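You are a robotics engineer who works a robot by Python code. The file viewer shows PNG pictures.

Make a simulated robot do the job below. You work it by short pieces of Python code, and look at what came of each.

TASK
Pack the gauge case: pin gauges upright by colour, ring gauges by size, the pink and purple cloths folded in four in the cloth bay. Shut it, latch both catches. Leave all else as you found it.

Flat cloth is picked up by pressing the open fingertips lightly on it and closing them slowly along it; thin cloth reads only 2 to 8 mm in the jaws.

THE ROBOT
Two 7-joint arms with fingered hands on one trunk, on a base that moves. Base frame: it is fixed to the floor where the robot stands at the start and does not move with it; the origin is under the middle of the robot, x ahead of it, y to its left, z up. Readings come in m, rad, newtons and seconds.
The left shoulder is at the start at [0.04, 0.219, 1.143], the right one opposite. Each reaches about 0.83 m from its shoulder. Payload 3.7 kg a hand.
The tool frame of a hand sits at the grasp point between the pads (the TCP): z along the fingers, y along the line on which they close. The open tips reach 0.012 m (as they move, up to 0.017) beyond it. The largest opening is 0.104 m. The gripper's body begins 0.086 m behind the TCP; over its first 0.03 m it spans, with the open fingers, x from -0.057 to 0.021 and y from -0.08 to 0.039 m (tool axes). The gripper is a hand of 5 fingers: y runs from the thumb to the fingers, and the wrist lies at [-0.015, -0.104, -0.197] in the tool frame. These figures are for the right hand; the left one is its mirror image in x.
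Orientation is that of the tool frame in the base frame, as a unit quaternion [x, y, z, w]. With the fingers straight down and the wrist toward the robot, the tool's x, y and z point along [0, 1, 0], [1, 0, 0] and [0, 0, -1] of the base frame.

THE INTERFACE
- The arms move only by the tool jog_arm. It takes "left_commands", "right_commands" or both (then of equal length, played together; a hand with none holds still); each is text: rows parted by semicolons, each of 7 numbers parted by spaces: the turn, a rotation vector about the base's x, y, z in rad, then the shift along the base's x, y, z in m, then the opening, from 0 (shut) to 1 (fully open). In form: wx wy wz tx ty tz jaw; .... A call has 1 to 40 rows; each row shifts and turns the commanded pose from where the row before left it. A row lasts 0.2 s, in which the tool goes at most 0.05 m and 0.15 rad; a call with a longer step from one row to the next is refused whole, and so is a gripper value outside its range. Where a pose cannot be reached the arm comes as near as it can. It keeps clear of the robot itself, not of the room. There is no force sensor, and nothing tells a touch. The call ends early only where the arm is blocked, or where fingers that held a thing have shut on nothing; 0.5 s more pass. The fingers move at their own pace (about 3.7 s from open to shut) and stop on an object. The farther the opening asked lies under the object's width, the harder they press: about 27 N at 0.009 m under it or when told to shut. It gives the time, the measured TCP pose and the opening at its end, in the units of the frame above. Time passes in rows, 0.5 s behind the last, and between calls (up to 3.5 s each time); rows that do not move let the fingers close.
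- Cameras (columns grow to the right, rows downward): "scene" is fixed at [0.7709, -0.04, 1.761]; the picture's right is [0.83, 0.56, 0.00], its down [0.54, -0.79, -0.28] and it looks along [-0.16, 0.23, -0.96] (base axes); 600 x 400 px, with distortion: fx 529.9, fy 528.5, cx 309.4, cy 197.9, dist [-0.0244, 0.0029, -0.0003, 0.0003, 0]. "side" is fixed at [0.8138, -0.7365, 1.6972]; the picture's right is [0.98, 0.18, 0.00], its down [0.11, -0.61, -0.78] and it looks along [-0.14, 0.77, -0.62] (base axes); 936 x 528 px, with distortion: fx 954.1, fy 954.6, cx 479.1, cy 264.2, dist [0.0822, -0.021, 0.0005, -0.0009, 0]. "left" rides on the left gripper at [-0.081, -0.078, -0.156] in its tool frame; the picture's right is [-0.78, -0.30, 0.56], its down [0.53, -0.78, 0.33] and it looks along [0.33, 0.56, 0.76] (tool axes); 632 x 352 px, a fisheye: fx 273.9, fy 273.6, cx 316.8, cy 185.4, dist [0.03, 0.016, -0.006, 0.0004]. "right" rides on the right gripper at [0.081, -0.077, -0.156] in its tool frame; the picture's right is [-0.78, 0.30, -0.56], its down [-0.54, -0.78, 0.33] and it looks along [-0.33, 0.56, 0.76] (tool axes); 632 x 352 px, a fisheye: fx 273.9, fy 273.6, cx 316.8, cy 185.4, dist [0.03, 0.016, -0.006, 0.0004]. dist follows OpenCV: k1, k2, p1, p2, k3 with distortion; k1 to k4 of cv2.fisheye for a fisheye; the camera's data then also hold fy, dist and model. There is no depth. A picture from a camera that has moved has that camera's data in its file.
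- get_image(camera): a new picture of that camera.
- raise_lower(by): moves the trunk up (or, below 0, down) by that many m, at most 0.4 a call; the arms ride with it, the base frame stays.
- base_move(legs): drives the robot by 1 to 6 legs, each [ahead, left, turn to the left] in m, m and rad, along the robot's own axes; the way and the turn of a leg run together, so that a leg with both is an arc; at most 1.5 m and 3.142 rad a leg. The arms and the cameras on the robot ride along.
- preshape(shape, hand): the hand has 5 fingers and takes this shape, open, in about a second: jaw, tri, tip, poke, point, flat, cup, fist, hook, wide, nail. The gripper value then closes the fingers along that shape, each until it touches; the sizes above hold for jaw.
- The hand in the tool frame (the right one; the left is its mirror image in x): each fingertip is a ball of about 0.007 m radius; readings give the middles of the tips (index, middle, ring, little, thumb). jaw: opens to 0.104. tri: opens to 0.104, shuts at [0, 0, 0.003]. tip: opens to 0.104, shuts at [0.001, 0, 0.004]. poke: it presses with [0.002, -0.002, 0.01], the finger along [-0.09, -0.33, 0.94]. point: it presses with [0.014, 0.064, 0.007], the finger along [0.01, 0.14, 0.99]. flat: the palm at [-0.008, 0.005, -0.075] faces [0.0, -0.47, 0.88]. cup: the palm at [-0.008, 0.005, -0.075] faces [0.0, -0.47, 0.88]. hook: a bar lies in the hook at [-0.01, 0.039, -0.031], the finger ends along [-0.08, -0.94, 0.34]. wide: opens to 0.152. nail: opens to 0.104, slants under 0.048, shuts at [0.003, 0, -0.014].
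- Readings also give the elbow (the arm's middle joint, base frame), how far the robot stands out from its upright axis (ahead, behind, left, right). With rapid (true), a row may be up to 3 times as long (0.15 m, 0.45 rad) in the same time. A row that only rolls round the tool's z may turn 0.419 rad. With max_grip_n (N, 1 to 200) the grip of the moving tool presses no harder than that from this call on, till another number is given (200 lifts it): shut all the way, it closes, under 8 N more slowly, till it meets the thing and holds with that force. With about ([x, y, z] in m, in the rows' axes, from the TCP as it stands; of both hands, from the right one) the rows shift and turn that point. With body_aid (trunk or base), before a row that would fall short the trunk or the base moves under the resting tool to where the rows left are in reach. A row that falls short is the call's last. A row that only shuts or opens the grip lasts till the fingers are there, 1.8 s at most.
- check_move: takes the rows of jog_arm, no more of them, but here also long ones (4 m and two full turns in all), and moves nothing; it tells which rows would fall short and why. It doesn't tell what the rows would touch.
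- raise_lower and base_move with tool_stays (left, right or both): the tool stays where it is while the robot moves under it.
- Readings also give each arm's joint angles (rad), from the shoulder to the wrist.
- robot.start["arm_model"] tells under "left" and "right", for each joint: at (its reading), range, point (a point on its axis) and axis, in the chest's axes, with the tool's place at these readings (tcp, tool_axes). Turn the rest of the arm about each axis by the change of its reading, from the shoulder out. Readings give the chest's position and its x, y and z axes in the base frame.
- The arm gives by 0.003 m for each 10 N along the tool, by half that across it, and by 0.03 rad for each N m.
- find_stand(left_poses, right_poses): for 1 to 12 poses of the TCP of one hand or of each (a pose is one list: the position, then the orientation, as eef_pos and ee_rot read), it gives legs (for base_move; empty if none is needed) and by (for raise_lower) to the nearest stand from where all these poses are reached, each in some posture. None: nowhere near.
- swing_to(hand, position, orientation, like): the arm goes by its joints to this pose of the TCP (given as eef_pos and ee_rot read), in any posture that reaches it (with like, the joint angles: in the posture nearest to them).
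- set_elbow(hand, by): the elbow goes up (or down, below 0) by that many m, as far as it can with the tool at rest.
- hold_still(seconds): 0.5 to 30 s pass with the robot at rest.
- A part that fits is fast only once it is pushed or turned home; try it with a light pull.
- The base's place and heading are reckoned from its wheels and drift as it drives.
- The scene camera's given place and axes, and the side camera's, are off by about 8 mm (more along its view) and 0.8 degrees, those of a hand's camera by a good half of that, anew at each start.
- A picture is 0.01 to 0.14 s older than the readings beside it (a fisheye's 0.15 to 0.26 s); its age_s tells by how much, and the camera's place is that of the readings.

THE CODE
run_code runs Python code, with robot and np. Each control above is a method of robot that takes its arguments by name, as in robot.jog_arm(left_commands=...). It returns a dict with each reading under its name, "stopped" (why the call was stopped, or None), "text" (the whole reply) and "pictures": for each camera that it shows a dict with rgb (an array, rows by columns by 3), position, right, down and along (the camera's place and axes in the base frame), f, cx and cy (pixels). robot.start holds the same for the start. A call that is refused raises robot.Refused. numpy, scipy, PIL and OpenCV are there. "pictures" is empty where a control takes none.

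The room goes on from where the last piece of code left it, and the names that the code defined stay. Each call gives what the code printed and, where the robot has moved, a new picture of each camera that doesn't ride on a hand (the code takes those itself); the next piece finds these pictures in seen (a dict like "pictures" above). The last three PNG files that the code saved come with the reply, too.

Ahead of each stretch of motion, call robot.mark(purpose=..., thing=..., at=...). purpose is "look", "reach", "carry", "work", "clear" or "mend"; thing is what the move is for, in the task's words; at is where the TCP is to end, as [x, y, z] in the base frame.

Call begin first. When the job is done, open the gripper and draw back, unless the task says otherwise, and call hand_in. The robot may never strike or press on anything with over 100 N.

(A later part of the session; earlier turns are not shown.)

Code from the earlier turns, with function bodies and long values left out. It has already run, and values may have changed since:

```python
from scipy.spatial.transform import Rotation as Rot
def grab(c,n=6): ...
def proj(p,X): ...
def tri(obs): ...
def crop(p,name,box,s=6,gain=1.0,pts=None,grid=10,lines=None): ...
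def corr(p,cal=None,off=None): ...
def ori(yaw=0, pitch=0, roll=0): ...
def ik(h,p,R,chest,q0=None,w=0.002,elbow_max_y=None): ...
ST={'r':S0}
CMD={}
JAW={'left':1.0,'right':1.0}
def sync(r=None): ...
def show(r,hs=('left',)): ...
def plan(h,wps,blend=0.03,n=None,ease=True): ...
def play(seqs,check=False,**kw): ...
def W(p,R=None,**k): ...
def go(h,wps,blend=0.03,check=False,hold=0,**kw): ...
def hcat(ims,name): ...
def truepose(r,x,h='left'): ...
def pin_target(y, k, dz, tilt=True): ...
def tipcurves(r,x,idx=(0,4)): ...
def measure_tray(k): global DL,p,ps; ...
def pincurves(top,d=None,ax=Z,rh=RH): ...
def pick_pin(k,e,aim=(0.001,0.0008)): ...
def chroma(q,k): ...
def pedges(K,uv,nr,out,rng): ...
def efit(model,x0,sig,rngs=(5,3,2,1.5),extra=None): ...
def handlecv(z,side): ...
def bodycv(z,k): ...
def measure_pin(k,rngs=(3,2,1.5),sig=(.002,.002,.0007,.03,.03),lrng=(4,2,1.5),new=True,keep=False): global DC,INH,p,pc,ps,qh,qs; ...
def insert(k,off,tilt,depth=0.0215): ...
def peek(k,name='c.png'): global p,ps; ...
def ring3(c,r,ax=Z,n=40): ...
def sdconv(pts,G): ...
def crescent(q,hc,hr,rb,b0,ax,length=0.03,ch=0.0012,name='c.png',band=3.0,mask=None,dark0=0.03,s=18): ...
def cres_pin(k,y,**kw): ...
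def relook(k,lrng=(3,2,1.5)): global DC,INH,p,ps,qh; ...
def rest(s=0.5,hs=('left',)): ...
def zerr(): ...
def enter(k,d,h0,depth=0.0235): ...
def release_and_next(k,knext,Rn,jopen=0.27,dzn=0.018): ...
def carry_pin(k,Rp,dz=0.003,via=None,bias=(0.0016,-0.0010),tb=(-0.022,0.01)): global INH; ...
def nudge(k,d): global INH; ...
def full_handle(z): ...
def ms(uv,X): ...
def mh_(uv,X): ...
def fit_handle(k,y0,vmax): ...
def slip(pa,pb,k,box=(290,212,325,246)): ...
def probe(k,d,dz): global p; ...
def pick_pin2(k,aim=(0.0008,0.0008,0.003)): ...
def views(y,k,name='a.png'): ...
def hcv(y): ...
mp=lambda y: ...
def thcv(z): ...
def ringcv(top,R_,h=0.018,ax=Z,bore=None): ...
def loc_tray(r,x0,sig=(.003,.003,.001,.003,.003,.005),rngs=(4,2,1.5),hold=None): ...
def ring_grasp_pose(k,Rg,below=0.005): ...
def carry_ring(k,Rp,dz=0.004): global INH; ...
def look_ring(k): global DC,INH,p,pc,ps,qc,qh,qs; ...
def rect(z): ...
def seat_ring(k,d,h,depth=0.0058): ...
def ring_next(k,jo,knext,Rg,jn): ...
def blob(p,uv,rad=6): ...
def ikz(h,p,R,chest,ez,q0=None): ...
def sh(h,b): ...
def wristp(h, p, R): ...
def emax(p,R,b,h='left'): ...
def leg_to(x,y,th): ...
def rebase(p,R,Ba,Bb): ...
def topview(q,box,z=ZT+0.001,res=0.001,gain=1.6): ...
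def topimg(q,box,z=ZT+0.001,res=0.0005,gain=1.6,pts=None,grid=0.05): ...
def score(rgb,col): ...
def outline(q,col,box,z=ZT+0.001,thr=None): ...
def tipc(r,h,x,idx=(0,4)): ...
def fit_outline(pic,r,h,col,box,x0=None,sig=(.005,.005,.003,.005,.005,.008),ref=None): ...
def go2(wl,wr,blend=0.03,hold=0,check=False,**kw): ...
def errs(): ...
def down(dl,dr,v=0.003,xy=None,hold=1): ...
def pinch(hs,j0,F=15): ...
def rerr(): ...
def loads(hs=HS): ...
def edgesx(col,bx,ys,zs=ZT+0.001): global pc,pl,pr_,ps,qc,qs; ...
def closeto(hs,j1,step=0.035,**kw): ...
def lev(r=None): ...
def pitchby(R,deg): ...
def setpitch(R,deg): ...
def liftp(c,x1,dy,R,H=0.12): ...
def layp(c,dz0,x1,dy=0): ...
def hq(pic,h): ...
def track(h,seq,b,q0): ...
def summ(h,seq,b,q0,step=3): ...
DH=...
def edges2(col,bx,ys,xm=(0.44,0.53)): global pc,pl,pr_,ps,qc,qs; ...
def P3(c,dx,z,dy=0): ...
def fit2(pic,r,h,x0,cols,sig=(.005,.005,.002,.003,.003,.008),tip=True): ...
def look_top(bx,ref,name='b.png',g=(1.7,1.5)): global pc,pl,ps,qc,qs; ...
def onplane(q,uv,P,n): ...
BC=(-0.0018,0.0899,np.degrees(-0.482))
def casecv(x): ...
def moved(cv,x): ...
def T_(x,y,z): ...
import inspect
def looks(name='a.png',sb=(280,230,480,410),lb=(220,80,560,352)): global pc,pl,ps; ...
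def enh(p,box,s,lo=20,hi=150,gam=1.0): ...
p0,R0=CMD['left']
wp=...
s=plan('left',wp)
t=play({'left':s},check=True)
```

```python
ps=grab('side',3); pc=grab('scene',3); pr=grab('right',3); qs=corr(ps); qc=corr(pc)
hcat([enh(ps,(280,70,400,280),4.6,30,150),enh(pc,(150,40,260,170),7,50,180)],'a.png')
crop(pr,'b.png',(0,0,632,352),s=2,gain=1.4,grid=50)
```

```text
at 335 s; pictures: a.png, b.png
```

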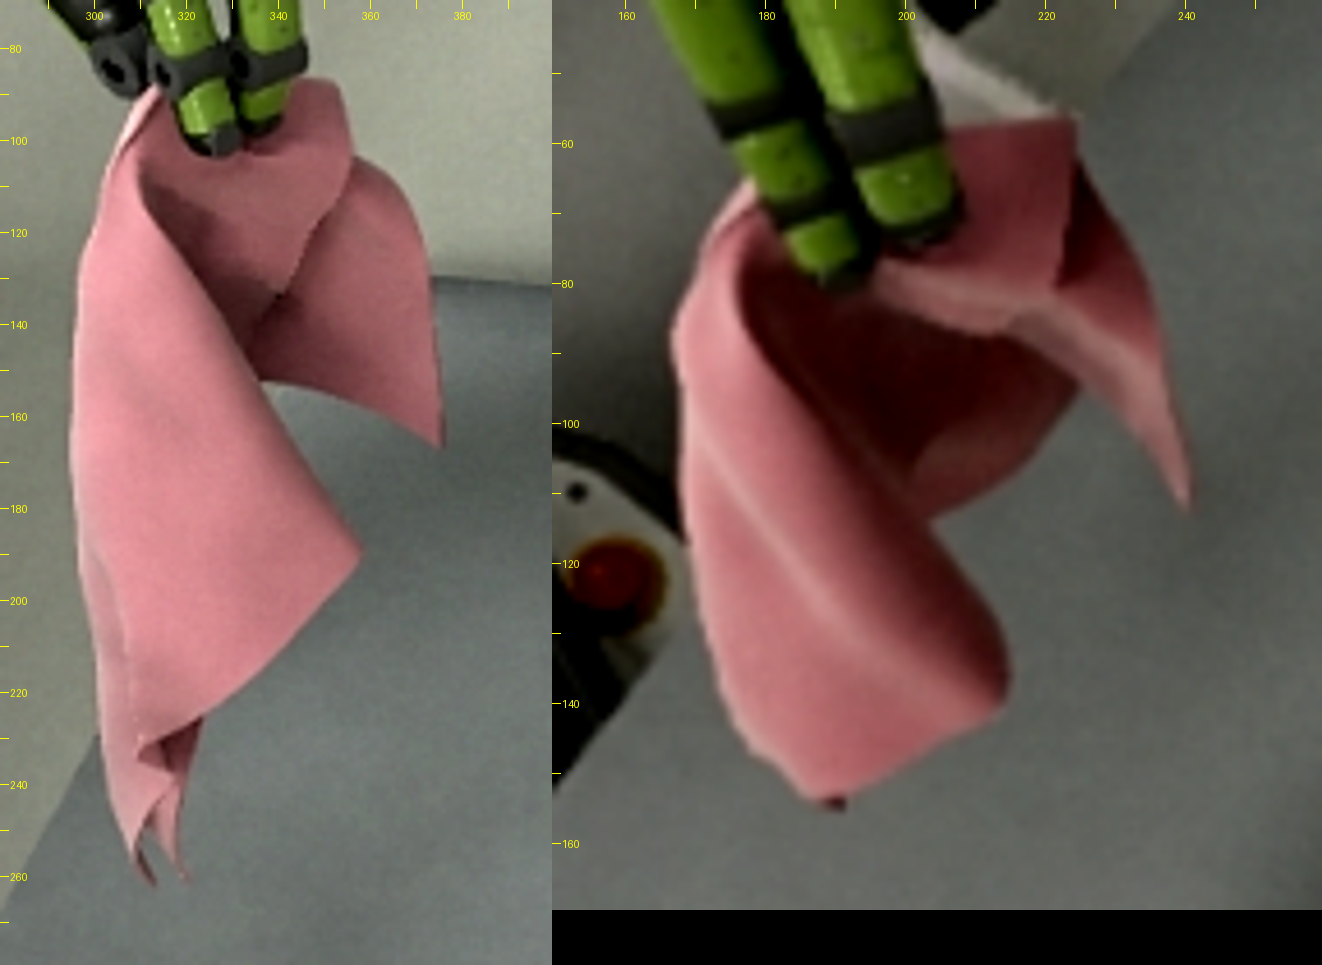

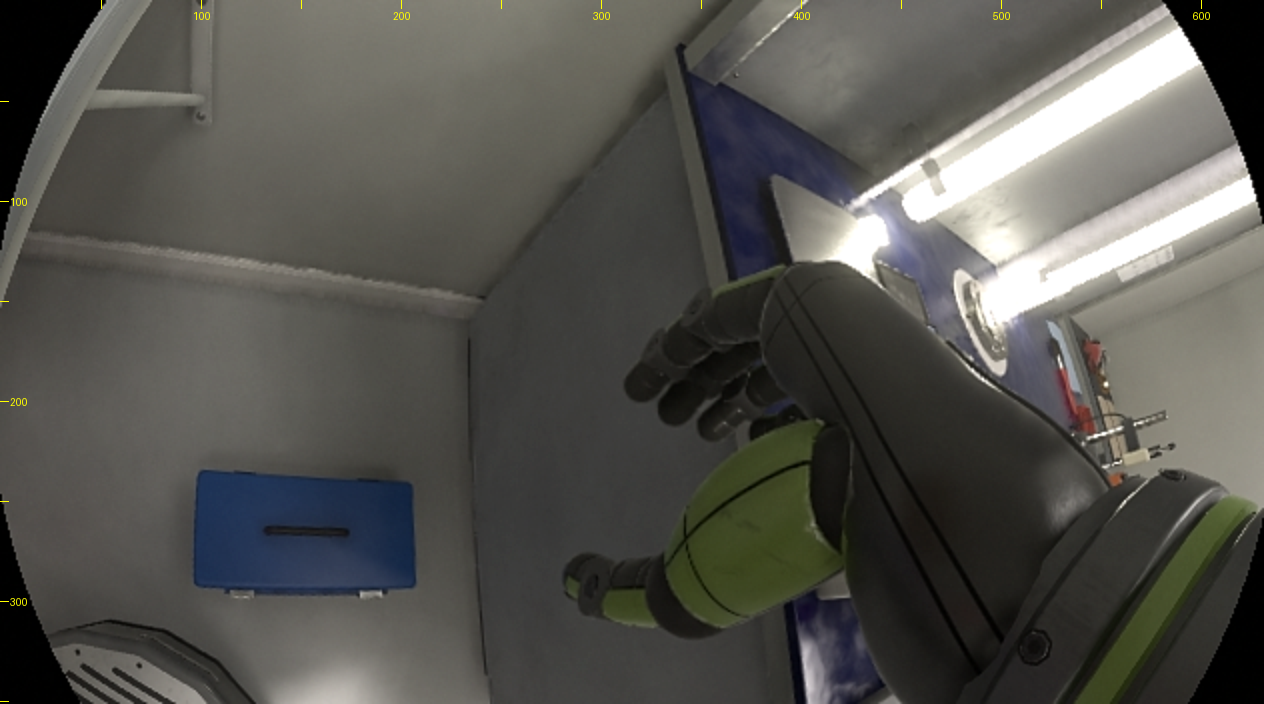

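```python
for name,obs in {'C2':[(qs,(376,166.5)),(qc,(240,112.5))],'lowA':[(qs,(313,262)),(qc,(190,155))],'lowB':[(qs,(320,261)),(qc,(190,155))],'flute':[(qs,(358,190)),(qc,(214.5,137))],'top':[(qs,(352,87)),(qc,(224,56.5))],'j':[(qs,(341,133)),(qc,(222,81))]}.items():
    X,e=tri(obs); print(name,X.round(4),e)
print(robot.start['arm_model']['right']['range'])
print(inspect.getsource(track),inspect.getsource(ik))
ps=grab('side',1); pl=grab('left',3)
crop(pl,'b.png',(0,0,632,352),s=2,gain=1.4,grid=50)
```

```text
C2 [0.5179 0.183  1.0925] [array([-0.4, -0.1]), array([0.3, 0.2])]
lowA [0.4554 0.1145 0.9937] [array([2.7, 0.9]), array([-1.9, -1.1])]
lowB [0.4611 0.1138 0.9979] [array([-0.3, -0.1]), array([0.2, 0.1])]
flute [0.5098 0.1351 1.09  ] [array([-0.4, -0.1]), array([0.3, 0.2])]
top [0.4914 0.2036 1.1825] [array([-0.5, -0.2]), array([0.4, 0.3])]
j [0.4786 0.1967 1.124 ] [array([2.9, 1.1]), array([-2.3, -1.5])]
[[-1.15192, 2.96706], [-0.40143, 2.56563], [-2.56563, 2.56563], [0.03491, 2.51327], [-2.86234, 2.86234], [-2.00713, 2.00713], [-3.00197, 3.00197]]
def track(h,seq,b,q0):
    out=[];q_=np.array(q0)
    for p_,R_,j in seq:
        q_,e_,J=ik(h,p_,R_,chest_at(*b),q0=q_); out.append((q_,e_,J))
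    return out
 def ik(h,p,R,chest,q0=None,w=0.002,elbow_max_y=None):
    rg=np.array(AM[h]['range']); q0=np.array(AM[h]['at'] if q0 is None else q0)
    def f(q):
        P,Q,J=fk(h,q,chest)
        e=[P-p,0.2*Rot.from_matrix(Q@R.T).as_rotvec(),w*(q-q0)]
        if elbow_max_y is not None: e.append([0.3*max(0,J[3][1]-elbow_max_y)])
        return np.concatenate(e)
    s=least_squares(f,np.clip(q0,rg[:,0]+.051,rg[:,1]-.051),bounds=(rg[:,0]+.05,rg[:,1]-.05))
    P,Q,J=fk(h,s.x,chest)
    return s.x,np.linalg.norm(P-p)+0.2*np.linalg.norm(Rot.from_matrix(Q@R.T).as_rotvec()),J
at 335 s; pictures: b.png
```

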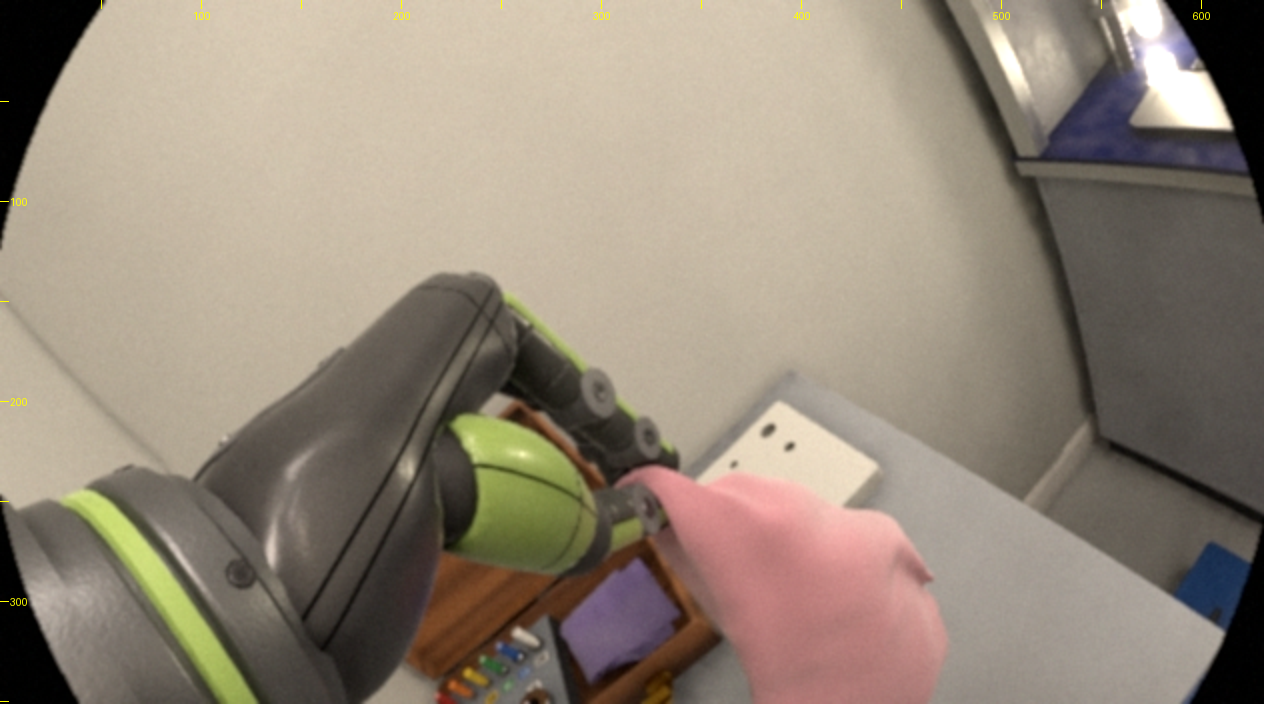

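```python
def oriS(yaw,tilt,pitch=0):
    # tilt: roll about the closing axis, fingers swing toward the hand's left (+) or right (-)
    return ori(yaw,pitch)@Rot.from_euler('y',tilt,degrees=True).as_matrix()
print(oriS(0,60).round(2))
qr=np.array(ST['r']['right_joint angles'])
for yaw,tilt in [(0,45),(0,65),(-20,65),(20,65),(0,85),(-30,85)]:
    s=plan('right',[W((0.44,-0.08,1.0),oriS(yaw,tilt)),W((0.46,0.14,0.97),oriS(yaw,tilt))])
    print(yaw,tilt); summ('right',s,BC,qr,step=6)
```

```text
[[ 0.    1.    0.  ]
 [ 0.5   0.    0.87]
 [ 0.87  0.   -0.5 ]]
0 45
   right [ 0.395 -0.295  0.982] [ 1.55  0.79 -1.43  1.87 -2.08  1.34 -2.06] e 0.0000 elb [ 0.041 -0.42   1.141] 0.395 0.011
   right [ 0.431 -0.125  0.996] [ 1.35  0.65 -1.26  1.81 -1.74  0.93 -2.18] e 0.0000 elb [ 0.077 -0.399  1.091] 0.409 0.028
   right [0.455 0.085 0.978] [ 1.25  0.18 -1.33  1.73 -2.13  0.85 -1.8 ] e 0.0000 elb [ 0.178 -0.295  1.048] 0.426 0.126
   right [0.46 0.14 0.97] [ 1.23  0.03 -1.36  1.65 -2.24  0.87 -1.71] e 0.0000 elb [ 0.201 -0.253  1.042] 0.442 0.143
0 65
   right [ 0.395 -0.299  0.981] [ 1.55  0.8  -1.42  1.87 -2.07  1.34 -2.06] e 0.0000 elb [ 0.038 -0.421  1.14 ] 0.396 0.007
   right [ 0.422 -0.165  0.993] [ 1.31  0.76 -1.24  1.8  -1.66  0.89 -2.2 ] e 0.0000 elb [ 0.044 -0.413  1.086] 0.41 -0.004
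   right [0.448 0.005 0.988] [ 1.08  0.44 -1.21  1.73 -1.65  0.57 -2.2 ] e 0.0000 elb [ 0.108 -0.349  1.011] 0.426 0.064
   right [0.46 0.14 0.97] [ 1.    0.1  -1.25  1.64 -2.17  0.6  -1.81] e 0.0000 elb [ 0.163 -0.258  0.976] 0.445 0.126
-20 65
   right [ 0.395 -0.299  0.981] [ 1.54  0.8  -1.43  1.88 -2.09  1.34 -2.04] e 0.0000 elb [ 0.038 -0.421  1.14 ] 0.394 0.01
   right [ 0.423 -0.162  0.993] [ 1.29  0.79 -1.26  1.98 -2.04  0.87 -1.73] e 0.0000 elb [ 0.034 -0.416  1.084] 0.37 0.032
   right [0.448 0.01  0.988] [ 0.93  0.41 -1.15  1.99 -2.57  0.75 -1.34] e 0.0000 elb [ 0.095 -0.333  0.973] 0.367 0.119
   right [0.46 0.14 0.97] [ 0.72 -0.02 -1.09  1.82 -2.81  0.93 -1.47] e 0.0088 elb [ 0.131 -0.201  0.911] 0.402 0.165
20 65
   right [ 0.394 -0.3    0.981] [ 1.55  0.8  -1.42  1.86 -2.06  1.34 -2.08] e 0.0000 elb [ 0.039 -0.42   1.141] 0.398 0.006
   right [ 0.418 -0.186  0.991] [ 1.35  0.71 -1.22  1.66 -1.5   1.05 -2.49] e 0.0000 elb [ 0.06  -0.408  1.095] 0.442 -0.031
   right [ 0.441 -0.065  0.998] [ 1.09  0.37 -1.01  1.32 -1.06  1.09 -2.95] e 0.0000 elb [ 0.125 -0.337  1.014] 0.506 -0.039
   right [0.46 0.14 0.97] [ 1.09  0.01 -1.23  1.31 -1.32  0.74 -2.71] e 0.0000 elb [ 0.189 -0.24   1.002] 0.509 0.075
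   right [0.46 0.14 0.97] [ 1.09  0.01 -1.23  1.31 -1.32  0.74 -2.71] e 0.0000 elb [ 0.189 -0.24   1.002] 0.509 0.075
0 85
   right [ 0.394 -0.301  0.981] [ 1.54  0.81 -1.42  1.87 -2.07  1.33 -2.06] e 0.0000 elb [ 0.037 -0.421  1.14 ] 0.396 0.006
   right [ 0.416 -0.196  0.99 ] [ 1.3   0.83 -1.23  1.8  -1.63  0.88 -2.2 ] e 0.0000 elb [ 0.024 -0.42   1.088] 0.412 -0.026
   right [ 0.437 -0.093  0.998] [ 0.86  0.57 -0.94  1.62 -1.09  0.67 -2.71] e 0.0000 elb [ 0.049 -0.363  0.973] 0.45 -0.018
   right [0.458 0.121 0.973] [ 0.94  0.19 -1.33  1.58 -1.54  0.2  -2.27] e 0.0001 elb [ 0.139 -0.276  0.961] 0.458 0.104
   right [0.46 0.14 0.97] [ 0.93  0.14 -1.34  1.55 -1.67  0.19 -2.16] e 0.0001 elb [ 0.146 -0.262  0.957] 0.463 0.11
-30 85
   right [ 0.394 -0.3    0.981] [ 1.54  0.81 -1.42  1.88 -2.09  1.33 -2.03] e 0.0000 elb [ 0.036 -0.422  1.139] 0.393 0.009
   right [ 0.417 -0.189  0.991] [ 1.24  0.88 -1.25  2.03 -2.16  0.83 -1.61] e 0.0000 elb [ 0.007 -0.424  1.079] 0.357 0.022
   right [ 0.44  -0.077  0.998] [ 0.61  0.57 -0.91  2.02 -2.75  0.42 -1.18] e 0.0000 elb [ 0.006 -0.339  0.924] 0.359 0.079
   right [0.46 0.14 0.97] [ 0.03 -0.35 -0.69  1.8  -2.81  0.59 -2.16] e 0.0138 elb [ 0.007 -0.026  0.85 ] 0.407 0.17
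   right [0.46 0.14 0.97] [ 0.03 -0.35 -0.69  1.8  -2.81  0.59 -2.16] e 0.0138 elb [ 0.007 -0.026  0.85 ] 0.407 0.17
at 335 s; pictures: none, as the robot has not moved
```

```python
robot.mark(purpose='mend',thing='pink cloth',at=[0.445,0.03,0.955])
r=robot.preshape(shape='tri',hand='right'); show(r,('right',)); sync(); JAW['right']=1.0
s=plan('right',[W((0.43,-0.12,0.975),oriS(8,40),j=0.45),W((0.445,0.03,0.955),oriS(5,55),v=0.03)])
t=play({'right':s},check=True)
if t.startswith('every'):
    play({'right':s}); print(ST['r']['right_joint angles'])
    ps=grab('side',2); pc=grab('scene',2); pr=grab('right',2); qs=corr(ps); qc=corr(pc); qr_=hq(pr,'right')
    hcat([enh(ps,(270,70,400,300),4.2,30,150),enh(pc,(140,40,260,190),6,50,180)],'a.png')
    crop(pr,'b.png',(0,0,632,352),s=2.4,gain=1.4,grid=20)
```

```text
t 336.3 stop None base [-0.0018, 0.0899, -0.482]
 right [ 0.3931 -0.3107  0.9799] w 0.1026 elbow [0.0411, -0.4249, 1.1459] err [ 0.9 -0.6 -0.6] 0.002
check: every row is in reach
right fingertips at the last pose, as now bent (base frame): [[0.499, 0.042, 0.96], [0.502, 0.032, 0.946], [0.441, -0.028, 0.964], [0.44, -0.039, 0.958], [0.385, 0.025, 0.954]]
t 340.3 stop None base [-0.0018, 0.0899, -0.482]
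 right [0.4442 0.0294 0.9554] w 0.0462 elbow [0.133, -0.342, 1.027] err [-0.8 -0.6  0.4] 0.003
[1.145, 0.382, -1.325, 1.717, -1.74, 0.616, -2.206]
at 340 s; pictures: scene, side, a.png, b.png
```

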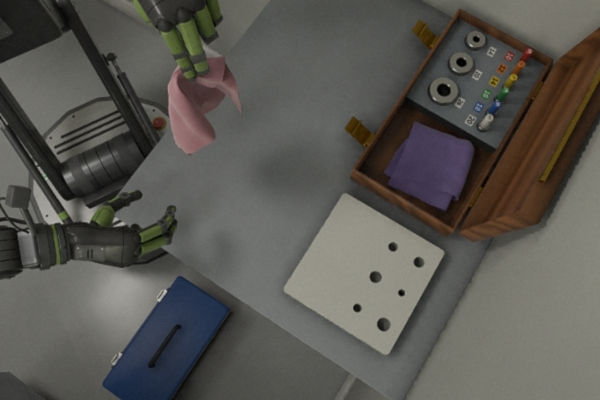

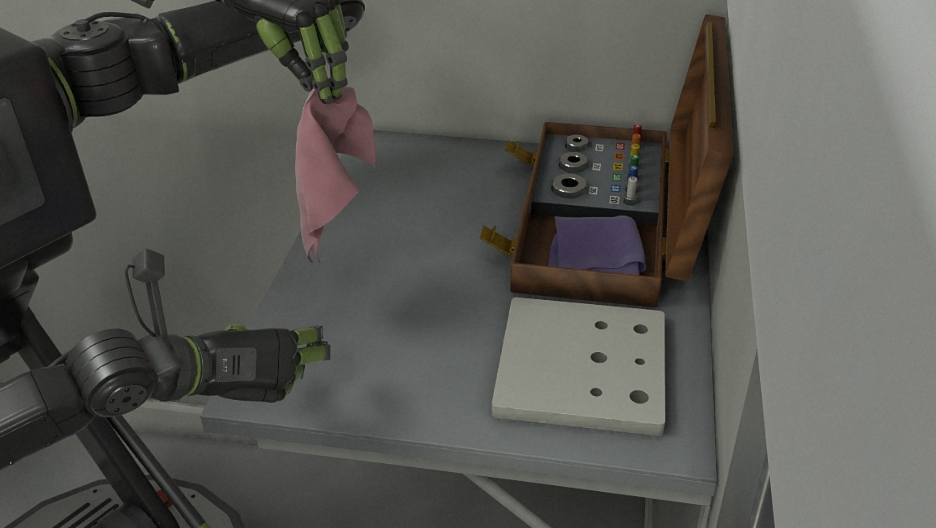

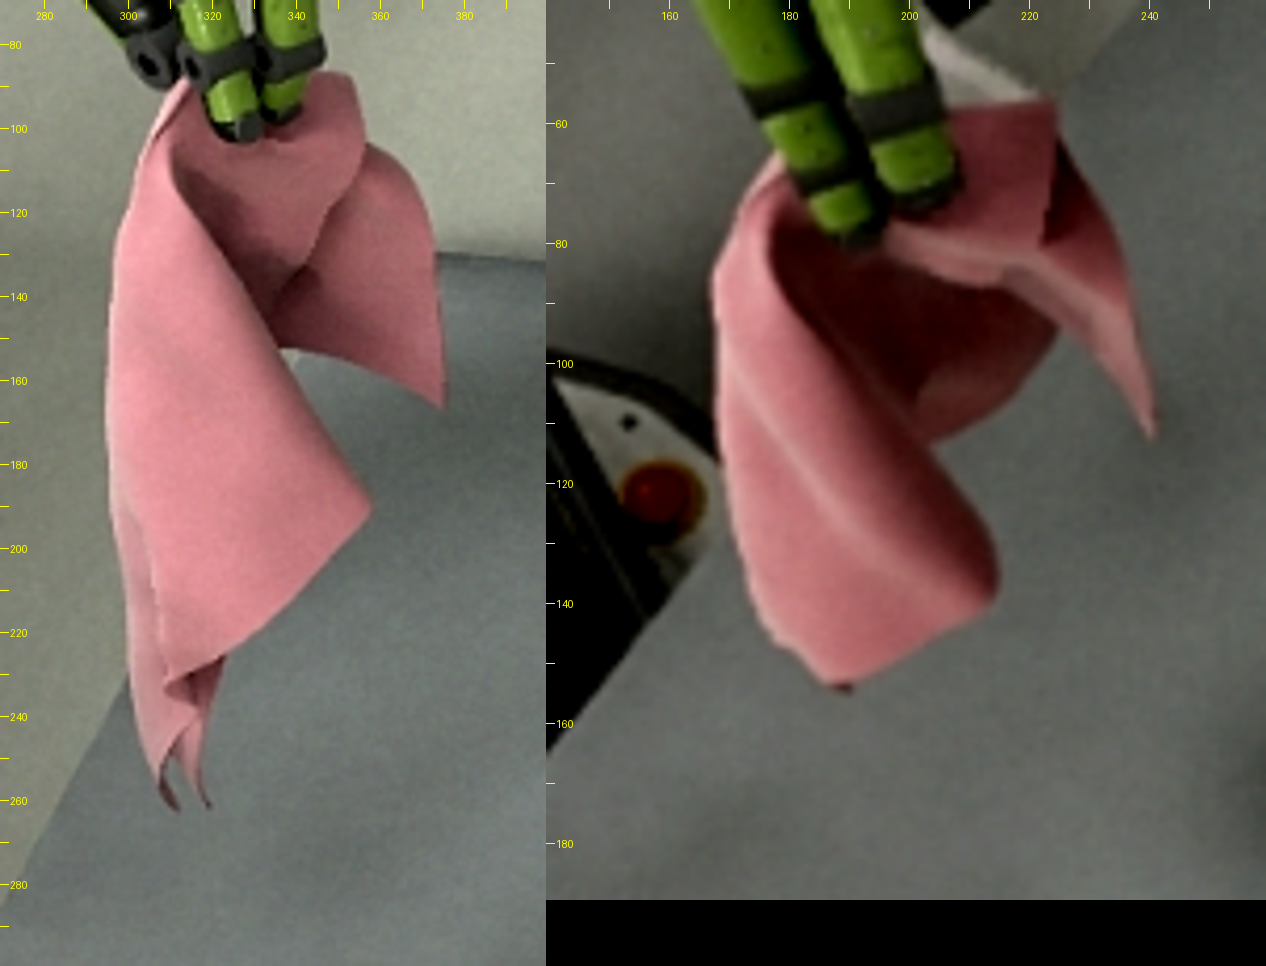

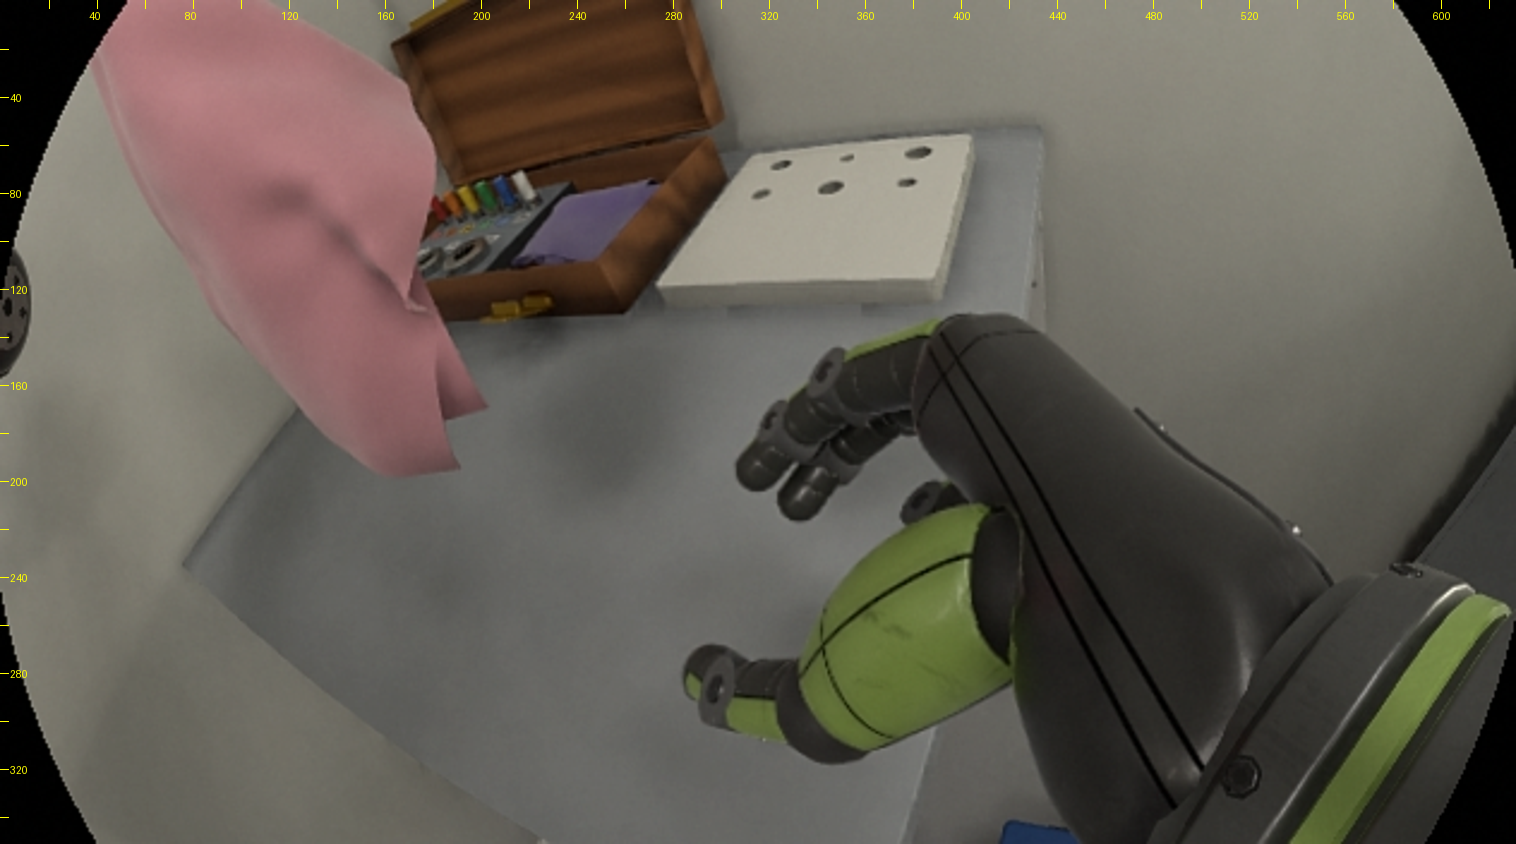

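```python
ps=grab('side',1); pr=grab('right',1); qs=corr(ps); qr_=hq(pr,'right')
hcat([enh(ps,(290,200,340,275),12,40,150),enh(pr,(110,90,220,210),7.5,50,170)],'a.png')
for name,obs in {'A':[(qs,(312,262.5)),(qr_,(191,194.5))],'A2':[(qs,(319,262)),(qr_,(191,194.5))],'B':[(qs,(319,262)),(qr_,(202.5,169))],'B2':[(qs,(312,262.5)),(qr_,(202.5,169))],'pl':[(qs,(309,235)),(qr_,(169,128))],'round':[(qs,(303,245)),(qr_,(160,197))]}.items():
    X,e=tri(obs); print(name,X.round(4),e)
```

```text
A [0.4467 0.1241 0.9866] [array([-0. , -0.6]), array([0.8, 0.4])]
A2 [0.4508 0.1358 0.979 ] [array([-0. , -0.6]), array([0.8, 0.4])]
B [0.4622 0.1088 1.0013] [array([-0.1, -0.7]), array([1. , 0.5])]
B2 [0.4576 0.0991 1.0074] [array([-0.1, -0.7]), array([1.1, 0.5])]
pl [0.4581 0.1005 1.0463] [array([-0.3, -0.8]), array([1.4, 0.5])]
round [0.4316 0.14   0.9994] [array([-0.2, -0.7]), array([1. , 0.4])]
at 340 s; pictures: a.png
```

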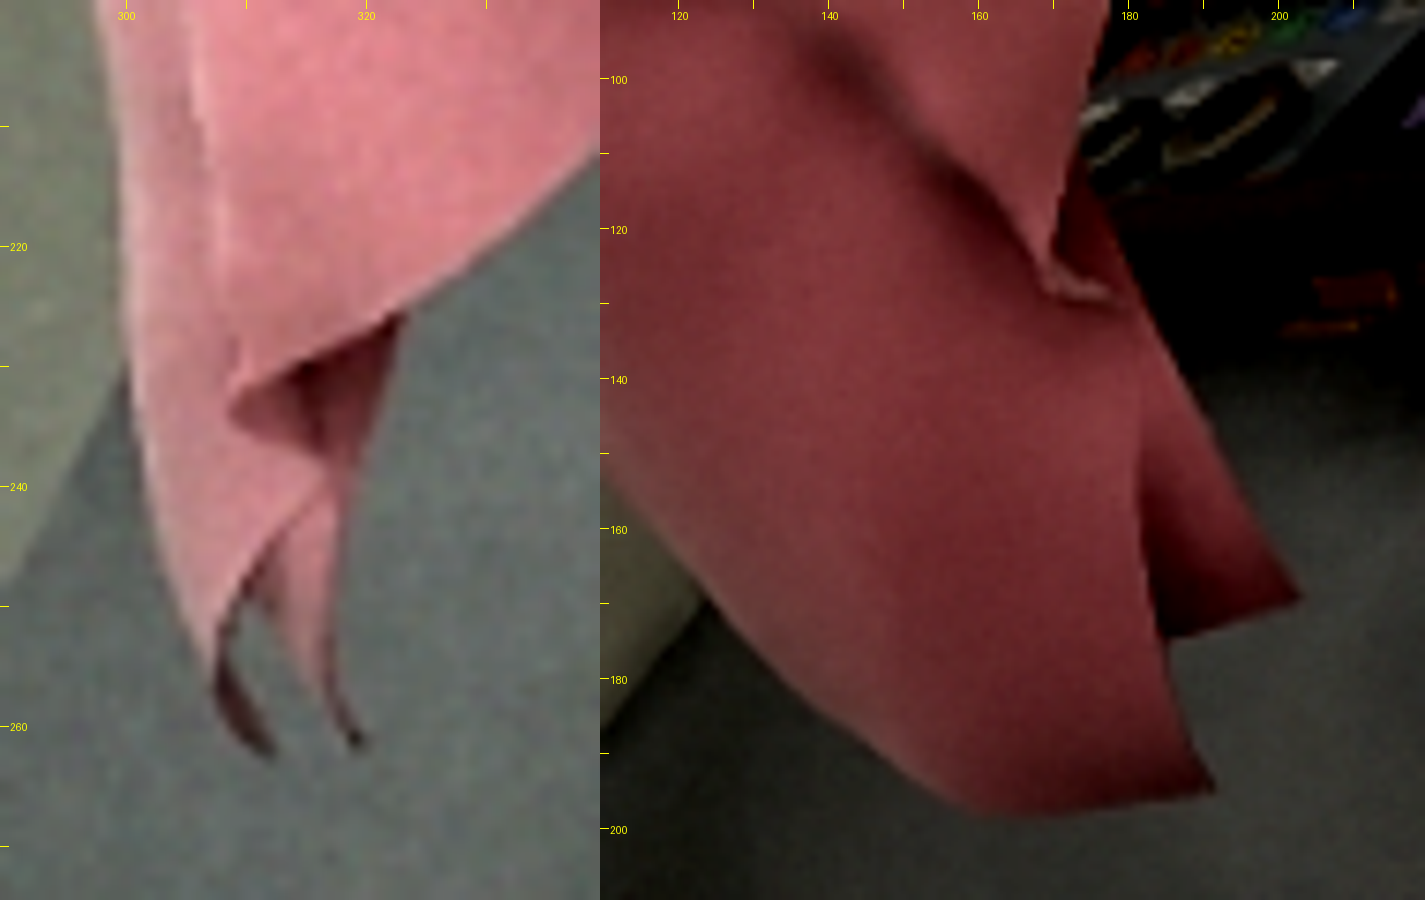

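```python
robot.mark(purpose='mend',thing='pink cloth',at=[0.50,0.065,1.105])
wl=[W((0.475,0.17,1.195),ori(-97,28),w=0.085)]
wr=[W((0.485,0.035,1.05),oriS(3,60),j=0.38),W((0.498,0.06,1.103),oriS(2,63))]
n=len(plan('left',wl)); summ('left',plan('left',wl),BC,np.array(ST['r']['left_joint angles']),step=6); summ('right',plan('right',wr,n=n),BC,np.array(ST['r']['right_joint angles']),step=6)
t=go2(wl,wr,check=True)
if t.startswith('every'):
    go2(wl,wr,hold=3)
    ps=grab('side',1); pc=grab('scene',1); pr=grab('right',1); qs=corr(ps); qc=corr(pc); qr_=hq(pr,'right')
    hcat([enh(ps,(250,40,420,290),3.8,30,150),enh(pc,(110,20,270,210),4.8,50,180)],'a.png')
    crop(pr,'b.png',(0,0,632,352),s=2.4,gain=1.4,grid=20)
```

```text
left [0.477 0.169 1.194] [ 1.57  1.33 -0.68  2.42  1.22 -1.65  1.01] e 0.0000 elb [0.352 0.496 1.159] 0.253 0.536
   left [0.476 0.17  1.195] [ 1.45  1.63 -0.72  2.23  1.73 -1.04  0.34] e 0.0000 elb [0.277 0.549 1.159] 0.304 0.56
   left [0.475 0.17  1.195] [ 1.43  1.55 -0.8   1.92  2.29 -1.12 -0.44] e 0.0000 elb [0.3   0.536 1.154] 0.382 0.547
   left [0.475 0.17  1.195] [ 1.42  1.41 -0.8   1.73  2.45 -1.35 -0.69] e 0.0000 elb [0.336 0.51  1.148] 0.428 0.527
   right [0.447 0.03  0.96 ] [ 1.16  0.36 -1.31  1.68 -1.71  0.63 -2.23] e 0.0000 elb [ 0.134 -0.336  1.027] 0.437 0.078
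   right [0.471 0.033 1.016] [ 1.24  0.31 -1.25  1.62 -1.63  0.67 -2.2 ] e 0.0000 elb [ 0.153 -0.328  1.049] 0.45 0.07
   right [0.49  0.045 1.072] [ 1.32  0.24 -1.2   1.54 -1.59  0.71 -2.14] e 0.0000 elb [ 0.173 -0.315  1.074] 0.465 0.068
   right [0.498 0.06  1.103] [ 1.37  0.19 -1.19  1.51 -1.59  0.71 -2.08] e 0.0000 elb [ 0.185 -0.304  1.089] 0.472 0.071
check: every row is in reach
left fingertips at the last pose, as now bent (base frame): [[0.465, 0.169, 1.192], [0.48, 0.166, 1.192], [0.503, 0.203, 1.251], [0.515, 0.205, 1.255], [0.476, 0.178, 1.186]]
right fingertips at the last pose, as now bent (base frame): [[0.528, 0.067, 1.108], [0.527, 0.059, 1.093], [0.492, -0.002, 1.106], [0.492, -0.013, 1.098], [0.466, 0.06, 1.102]]
t 345.0 stop None base [-0.0018, 0.0899, -0.482]
 left [0.4743 0.1714 1.1947] w 0.0000 elbow [0.3328, 0.514, 1.1509] err [-0.7  1.4 -0.3] 0.004
 right [0.4978 0.0582 1.1031] w 0.0396 elbow [0.1859, -0.3112, 1.09] err [-0.2 -1.8  0.1] 0.005
at 346 s; pictures: scene, side, a.png, b.png
```

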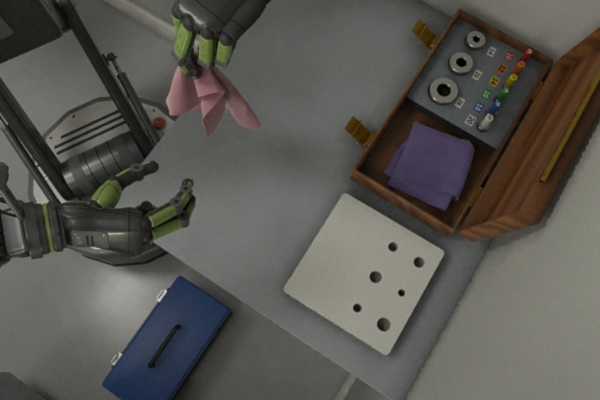

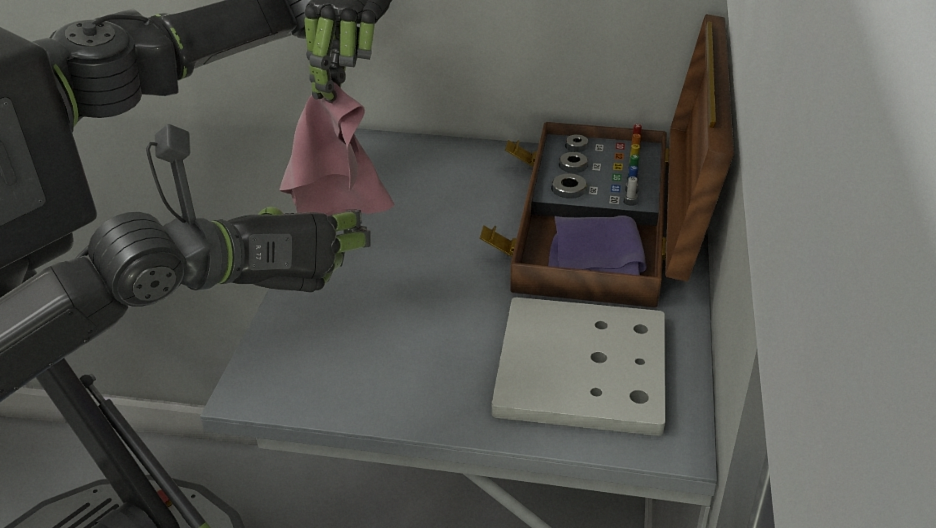

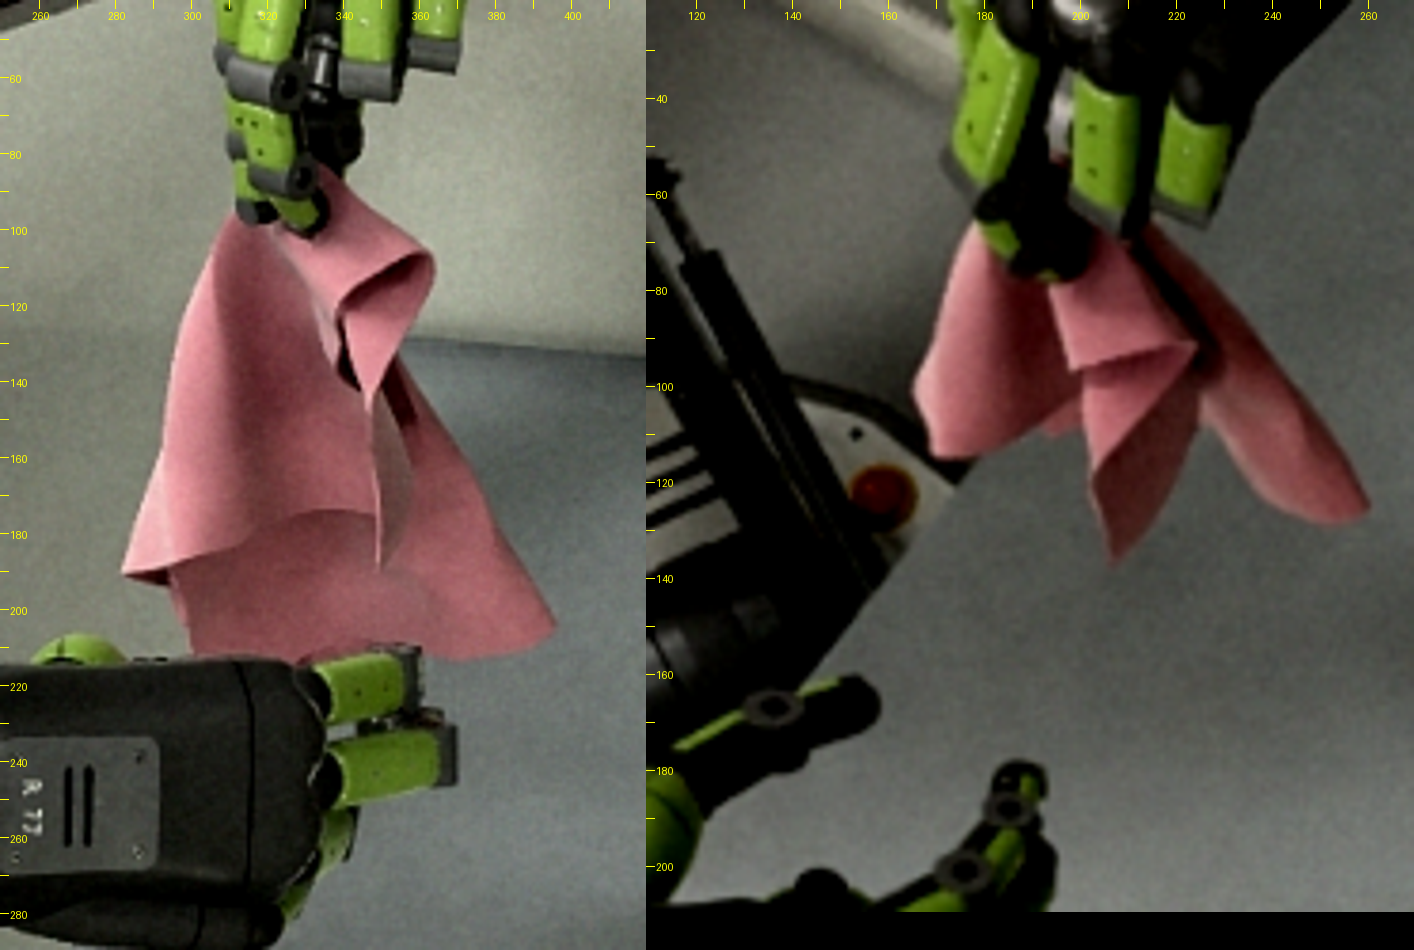

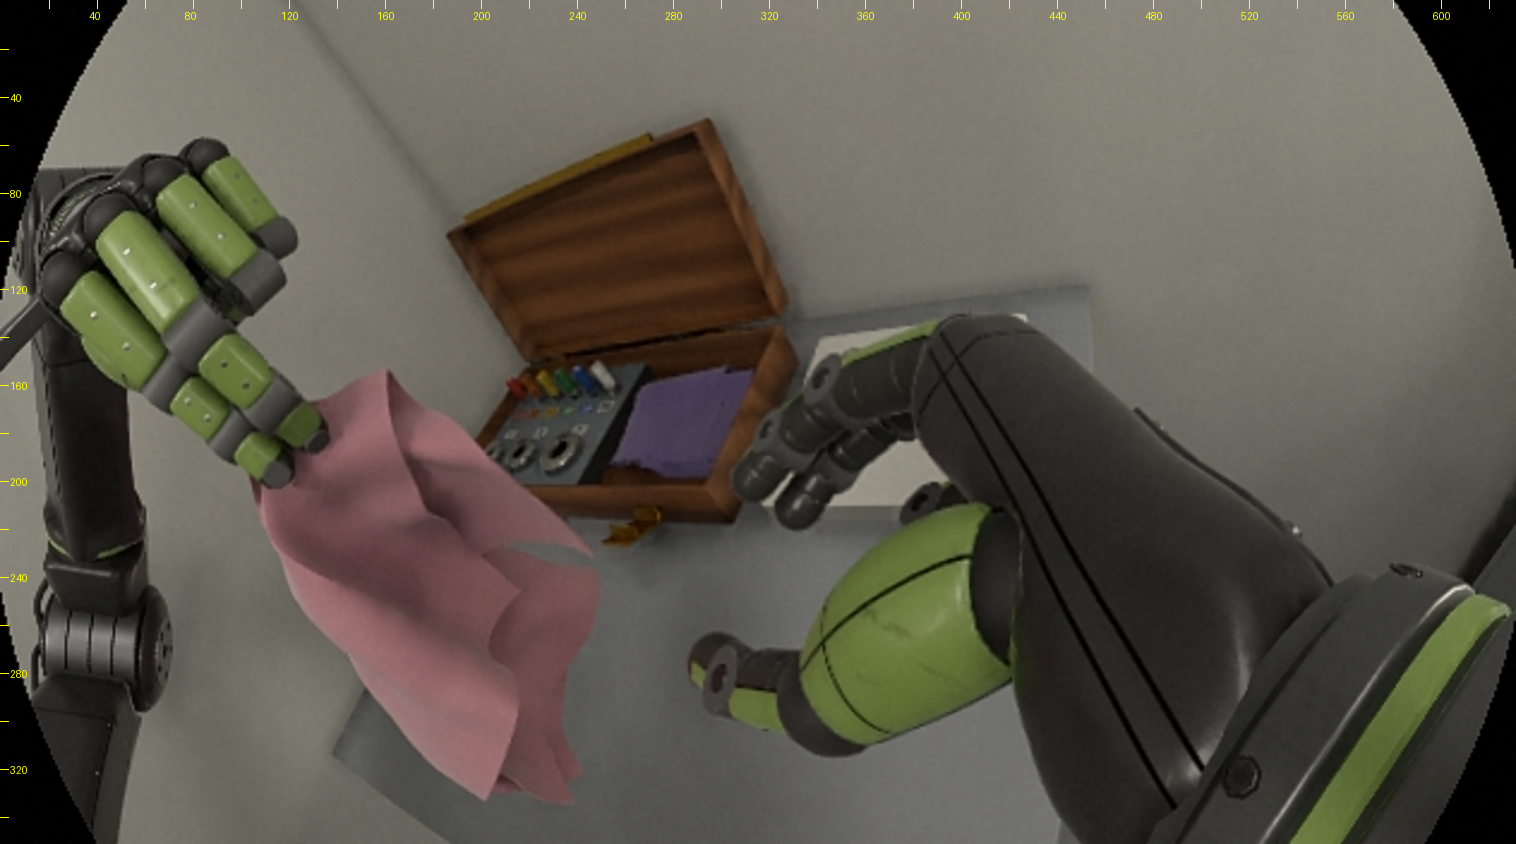

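```python
ps=grab('side',2); pc=grab('scene',2); pr=grab('right',2); qs=corr(ps); qc=corr(pc); qr_=hq(pr,'right')
for name,obs in {'tip':[(qs,(349.5,189)),(qc,(207,137.5)),(qr_,(247,230))],'tip2':[(qs,(349.5,189)),(qr_,(247,230))],'up':[(qs,(347,147)),(qc,(202,118)),(qr_,(198,190))],'low':[(qs,(358,165)),(qr_,(205,226))]}.items():
    X,e=tri(obs); print(name,X.round(4),e)
P,R=truepose(ST['r'],DH['right'],'right'); T=P+np.array(ST['r']['right_fingertips'])@R.T; print(P,T[[0,1,4]])
hcat([crop(ps,None,(300,110,420,260),s=5,gain=1.7,pts=proj(qs,T[[0,1,4]])),crop(pc,None,(130,80,250,210),s=5.7,gain=1.5,pts=proj(qc,T[[0,1,4]])),crop(pr,None,(170,160,350,300),s=4,gain=1.5,pts=proj(qr_,T[[0,1,4]]))],'a.png')
```

```text
tip [0.505  0.1256 1.098 ] [array([ 1. , -0.9]), array([-0.3,  1. ]), array([-0.8,  1.5])]
tip2 [0.5052 0.1223 1.0998] [array([ 0.2, -0.6]), array([0.7, 0.5])]
up [0.5052 0.1306 1.1517] [array([ 0.3, -2.6]), array([-0.1,  0.5]), array([2.3, 2.1])]
low [0.5009 0.172  1.1033] [array([ 0.1, -2.9]), array([3.1, 1.7])]
[0.5046 0.0541 1.1031] [[0.5312 0.0623 1.1078]
 [0.532  0.054  1.0931]
 [0.4762 0.0552 1.1009]]
at 346 s; pictures: none, as the robot has not moved
```

```python
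ims=[crop(ps,None,(300,110,420,260),s=5,gain=1.7,pts=proj(qs,T[[0,1,4]])),crop(pc,None,(130,80,250,210),s=5.7,gain=1.5,pts=proj(qc,T[[0,1,4]])),crop(pr,None,(220,160,360,300),s=4,gain=1.5,pts=proj(qr_,T[[0,1,4]]))]
hcat(ims,'d.png'); import os; print(os.path.getsize('d.png'))
```

```text
679474
at 346 s; pictures: d.png
```

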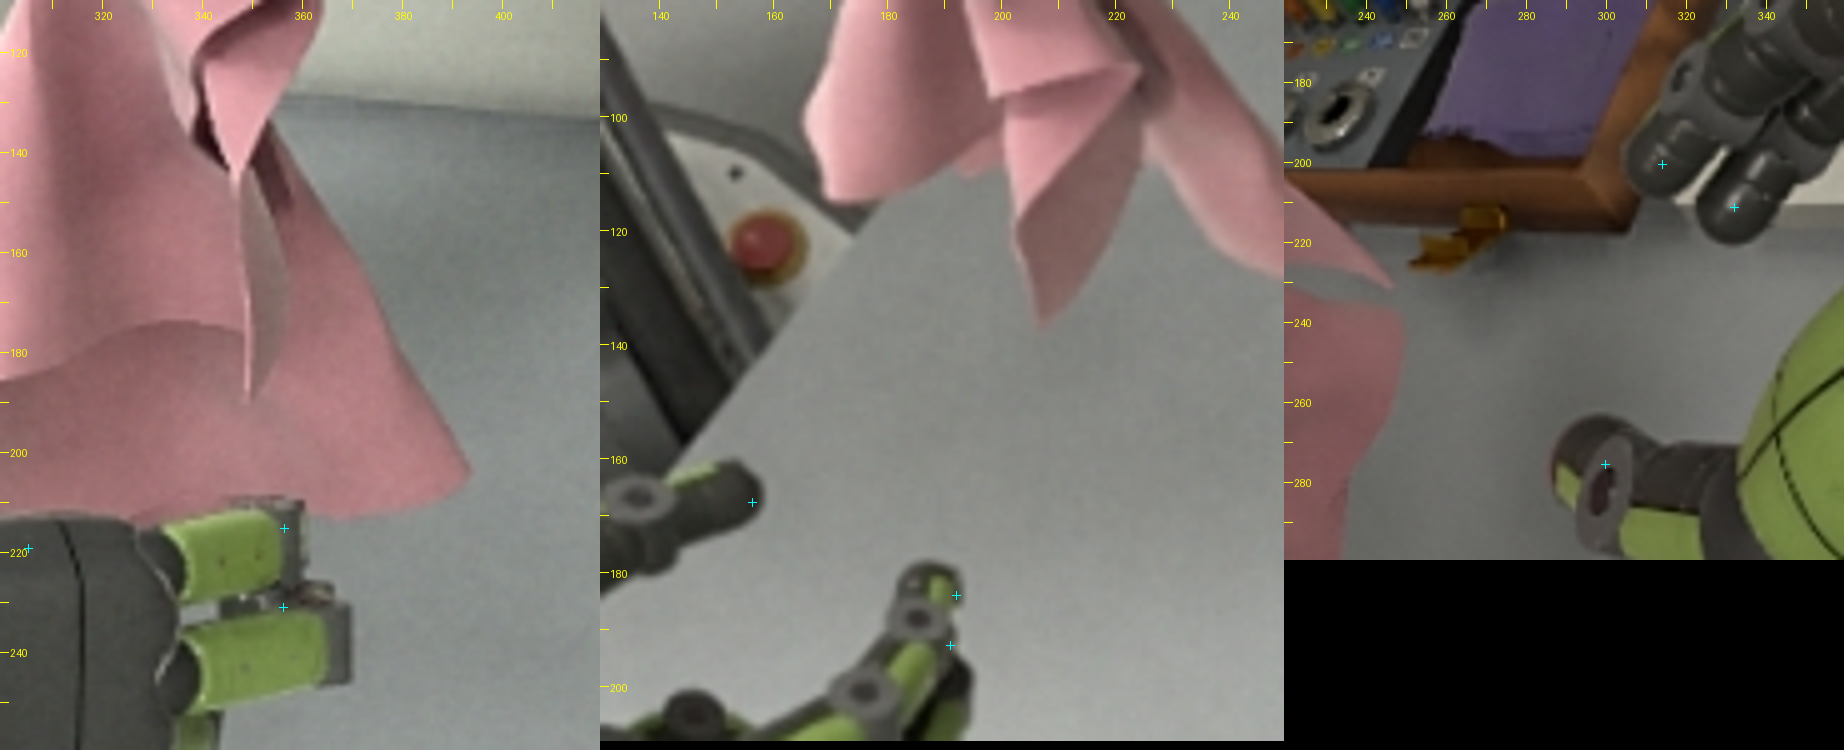

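```python
go('right',[W((0.504,0.10,1.112),oriS(2,63),v=0.02),W((0.505,0.141,1.117),oriS(2,63),v=0.015)],blend=0.01)
ps=grab('side',2); pc=grab('scene',2); pr=grab('right',2)
hcat([crop(ps,None,(280,70,420,240),s=4.5,gain=1.7),crop(pc,None,(130,50,270,190),s=5,gain=1.5),crop(pr,None,(220,140,380,320),s=4,gain=1.5)],'a.png')
```

```text
t 347.2 stop None base [-0.0018, 0.0899, -0.482]
 right [0.5045 0.1393 1.1169] w 0.0396 elbow [0.2199, -0.2599, 1.1088] err [-0.5 -1.7 -0.1] 0.005
at 347 s; pictures: scene, side, a.png
```

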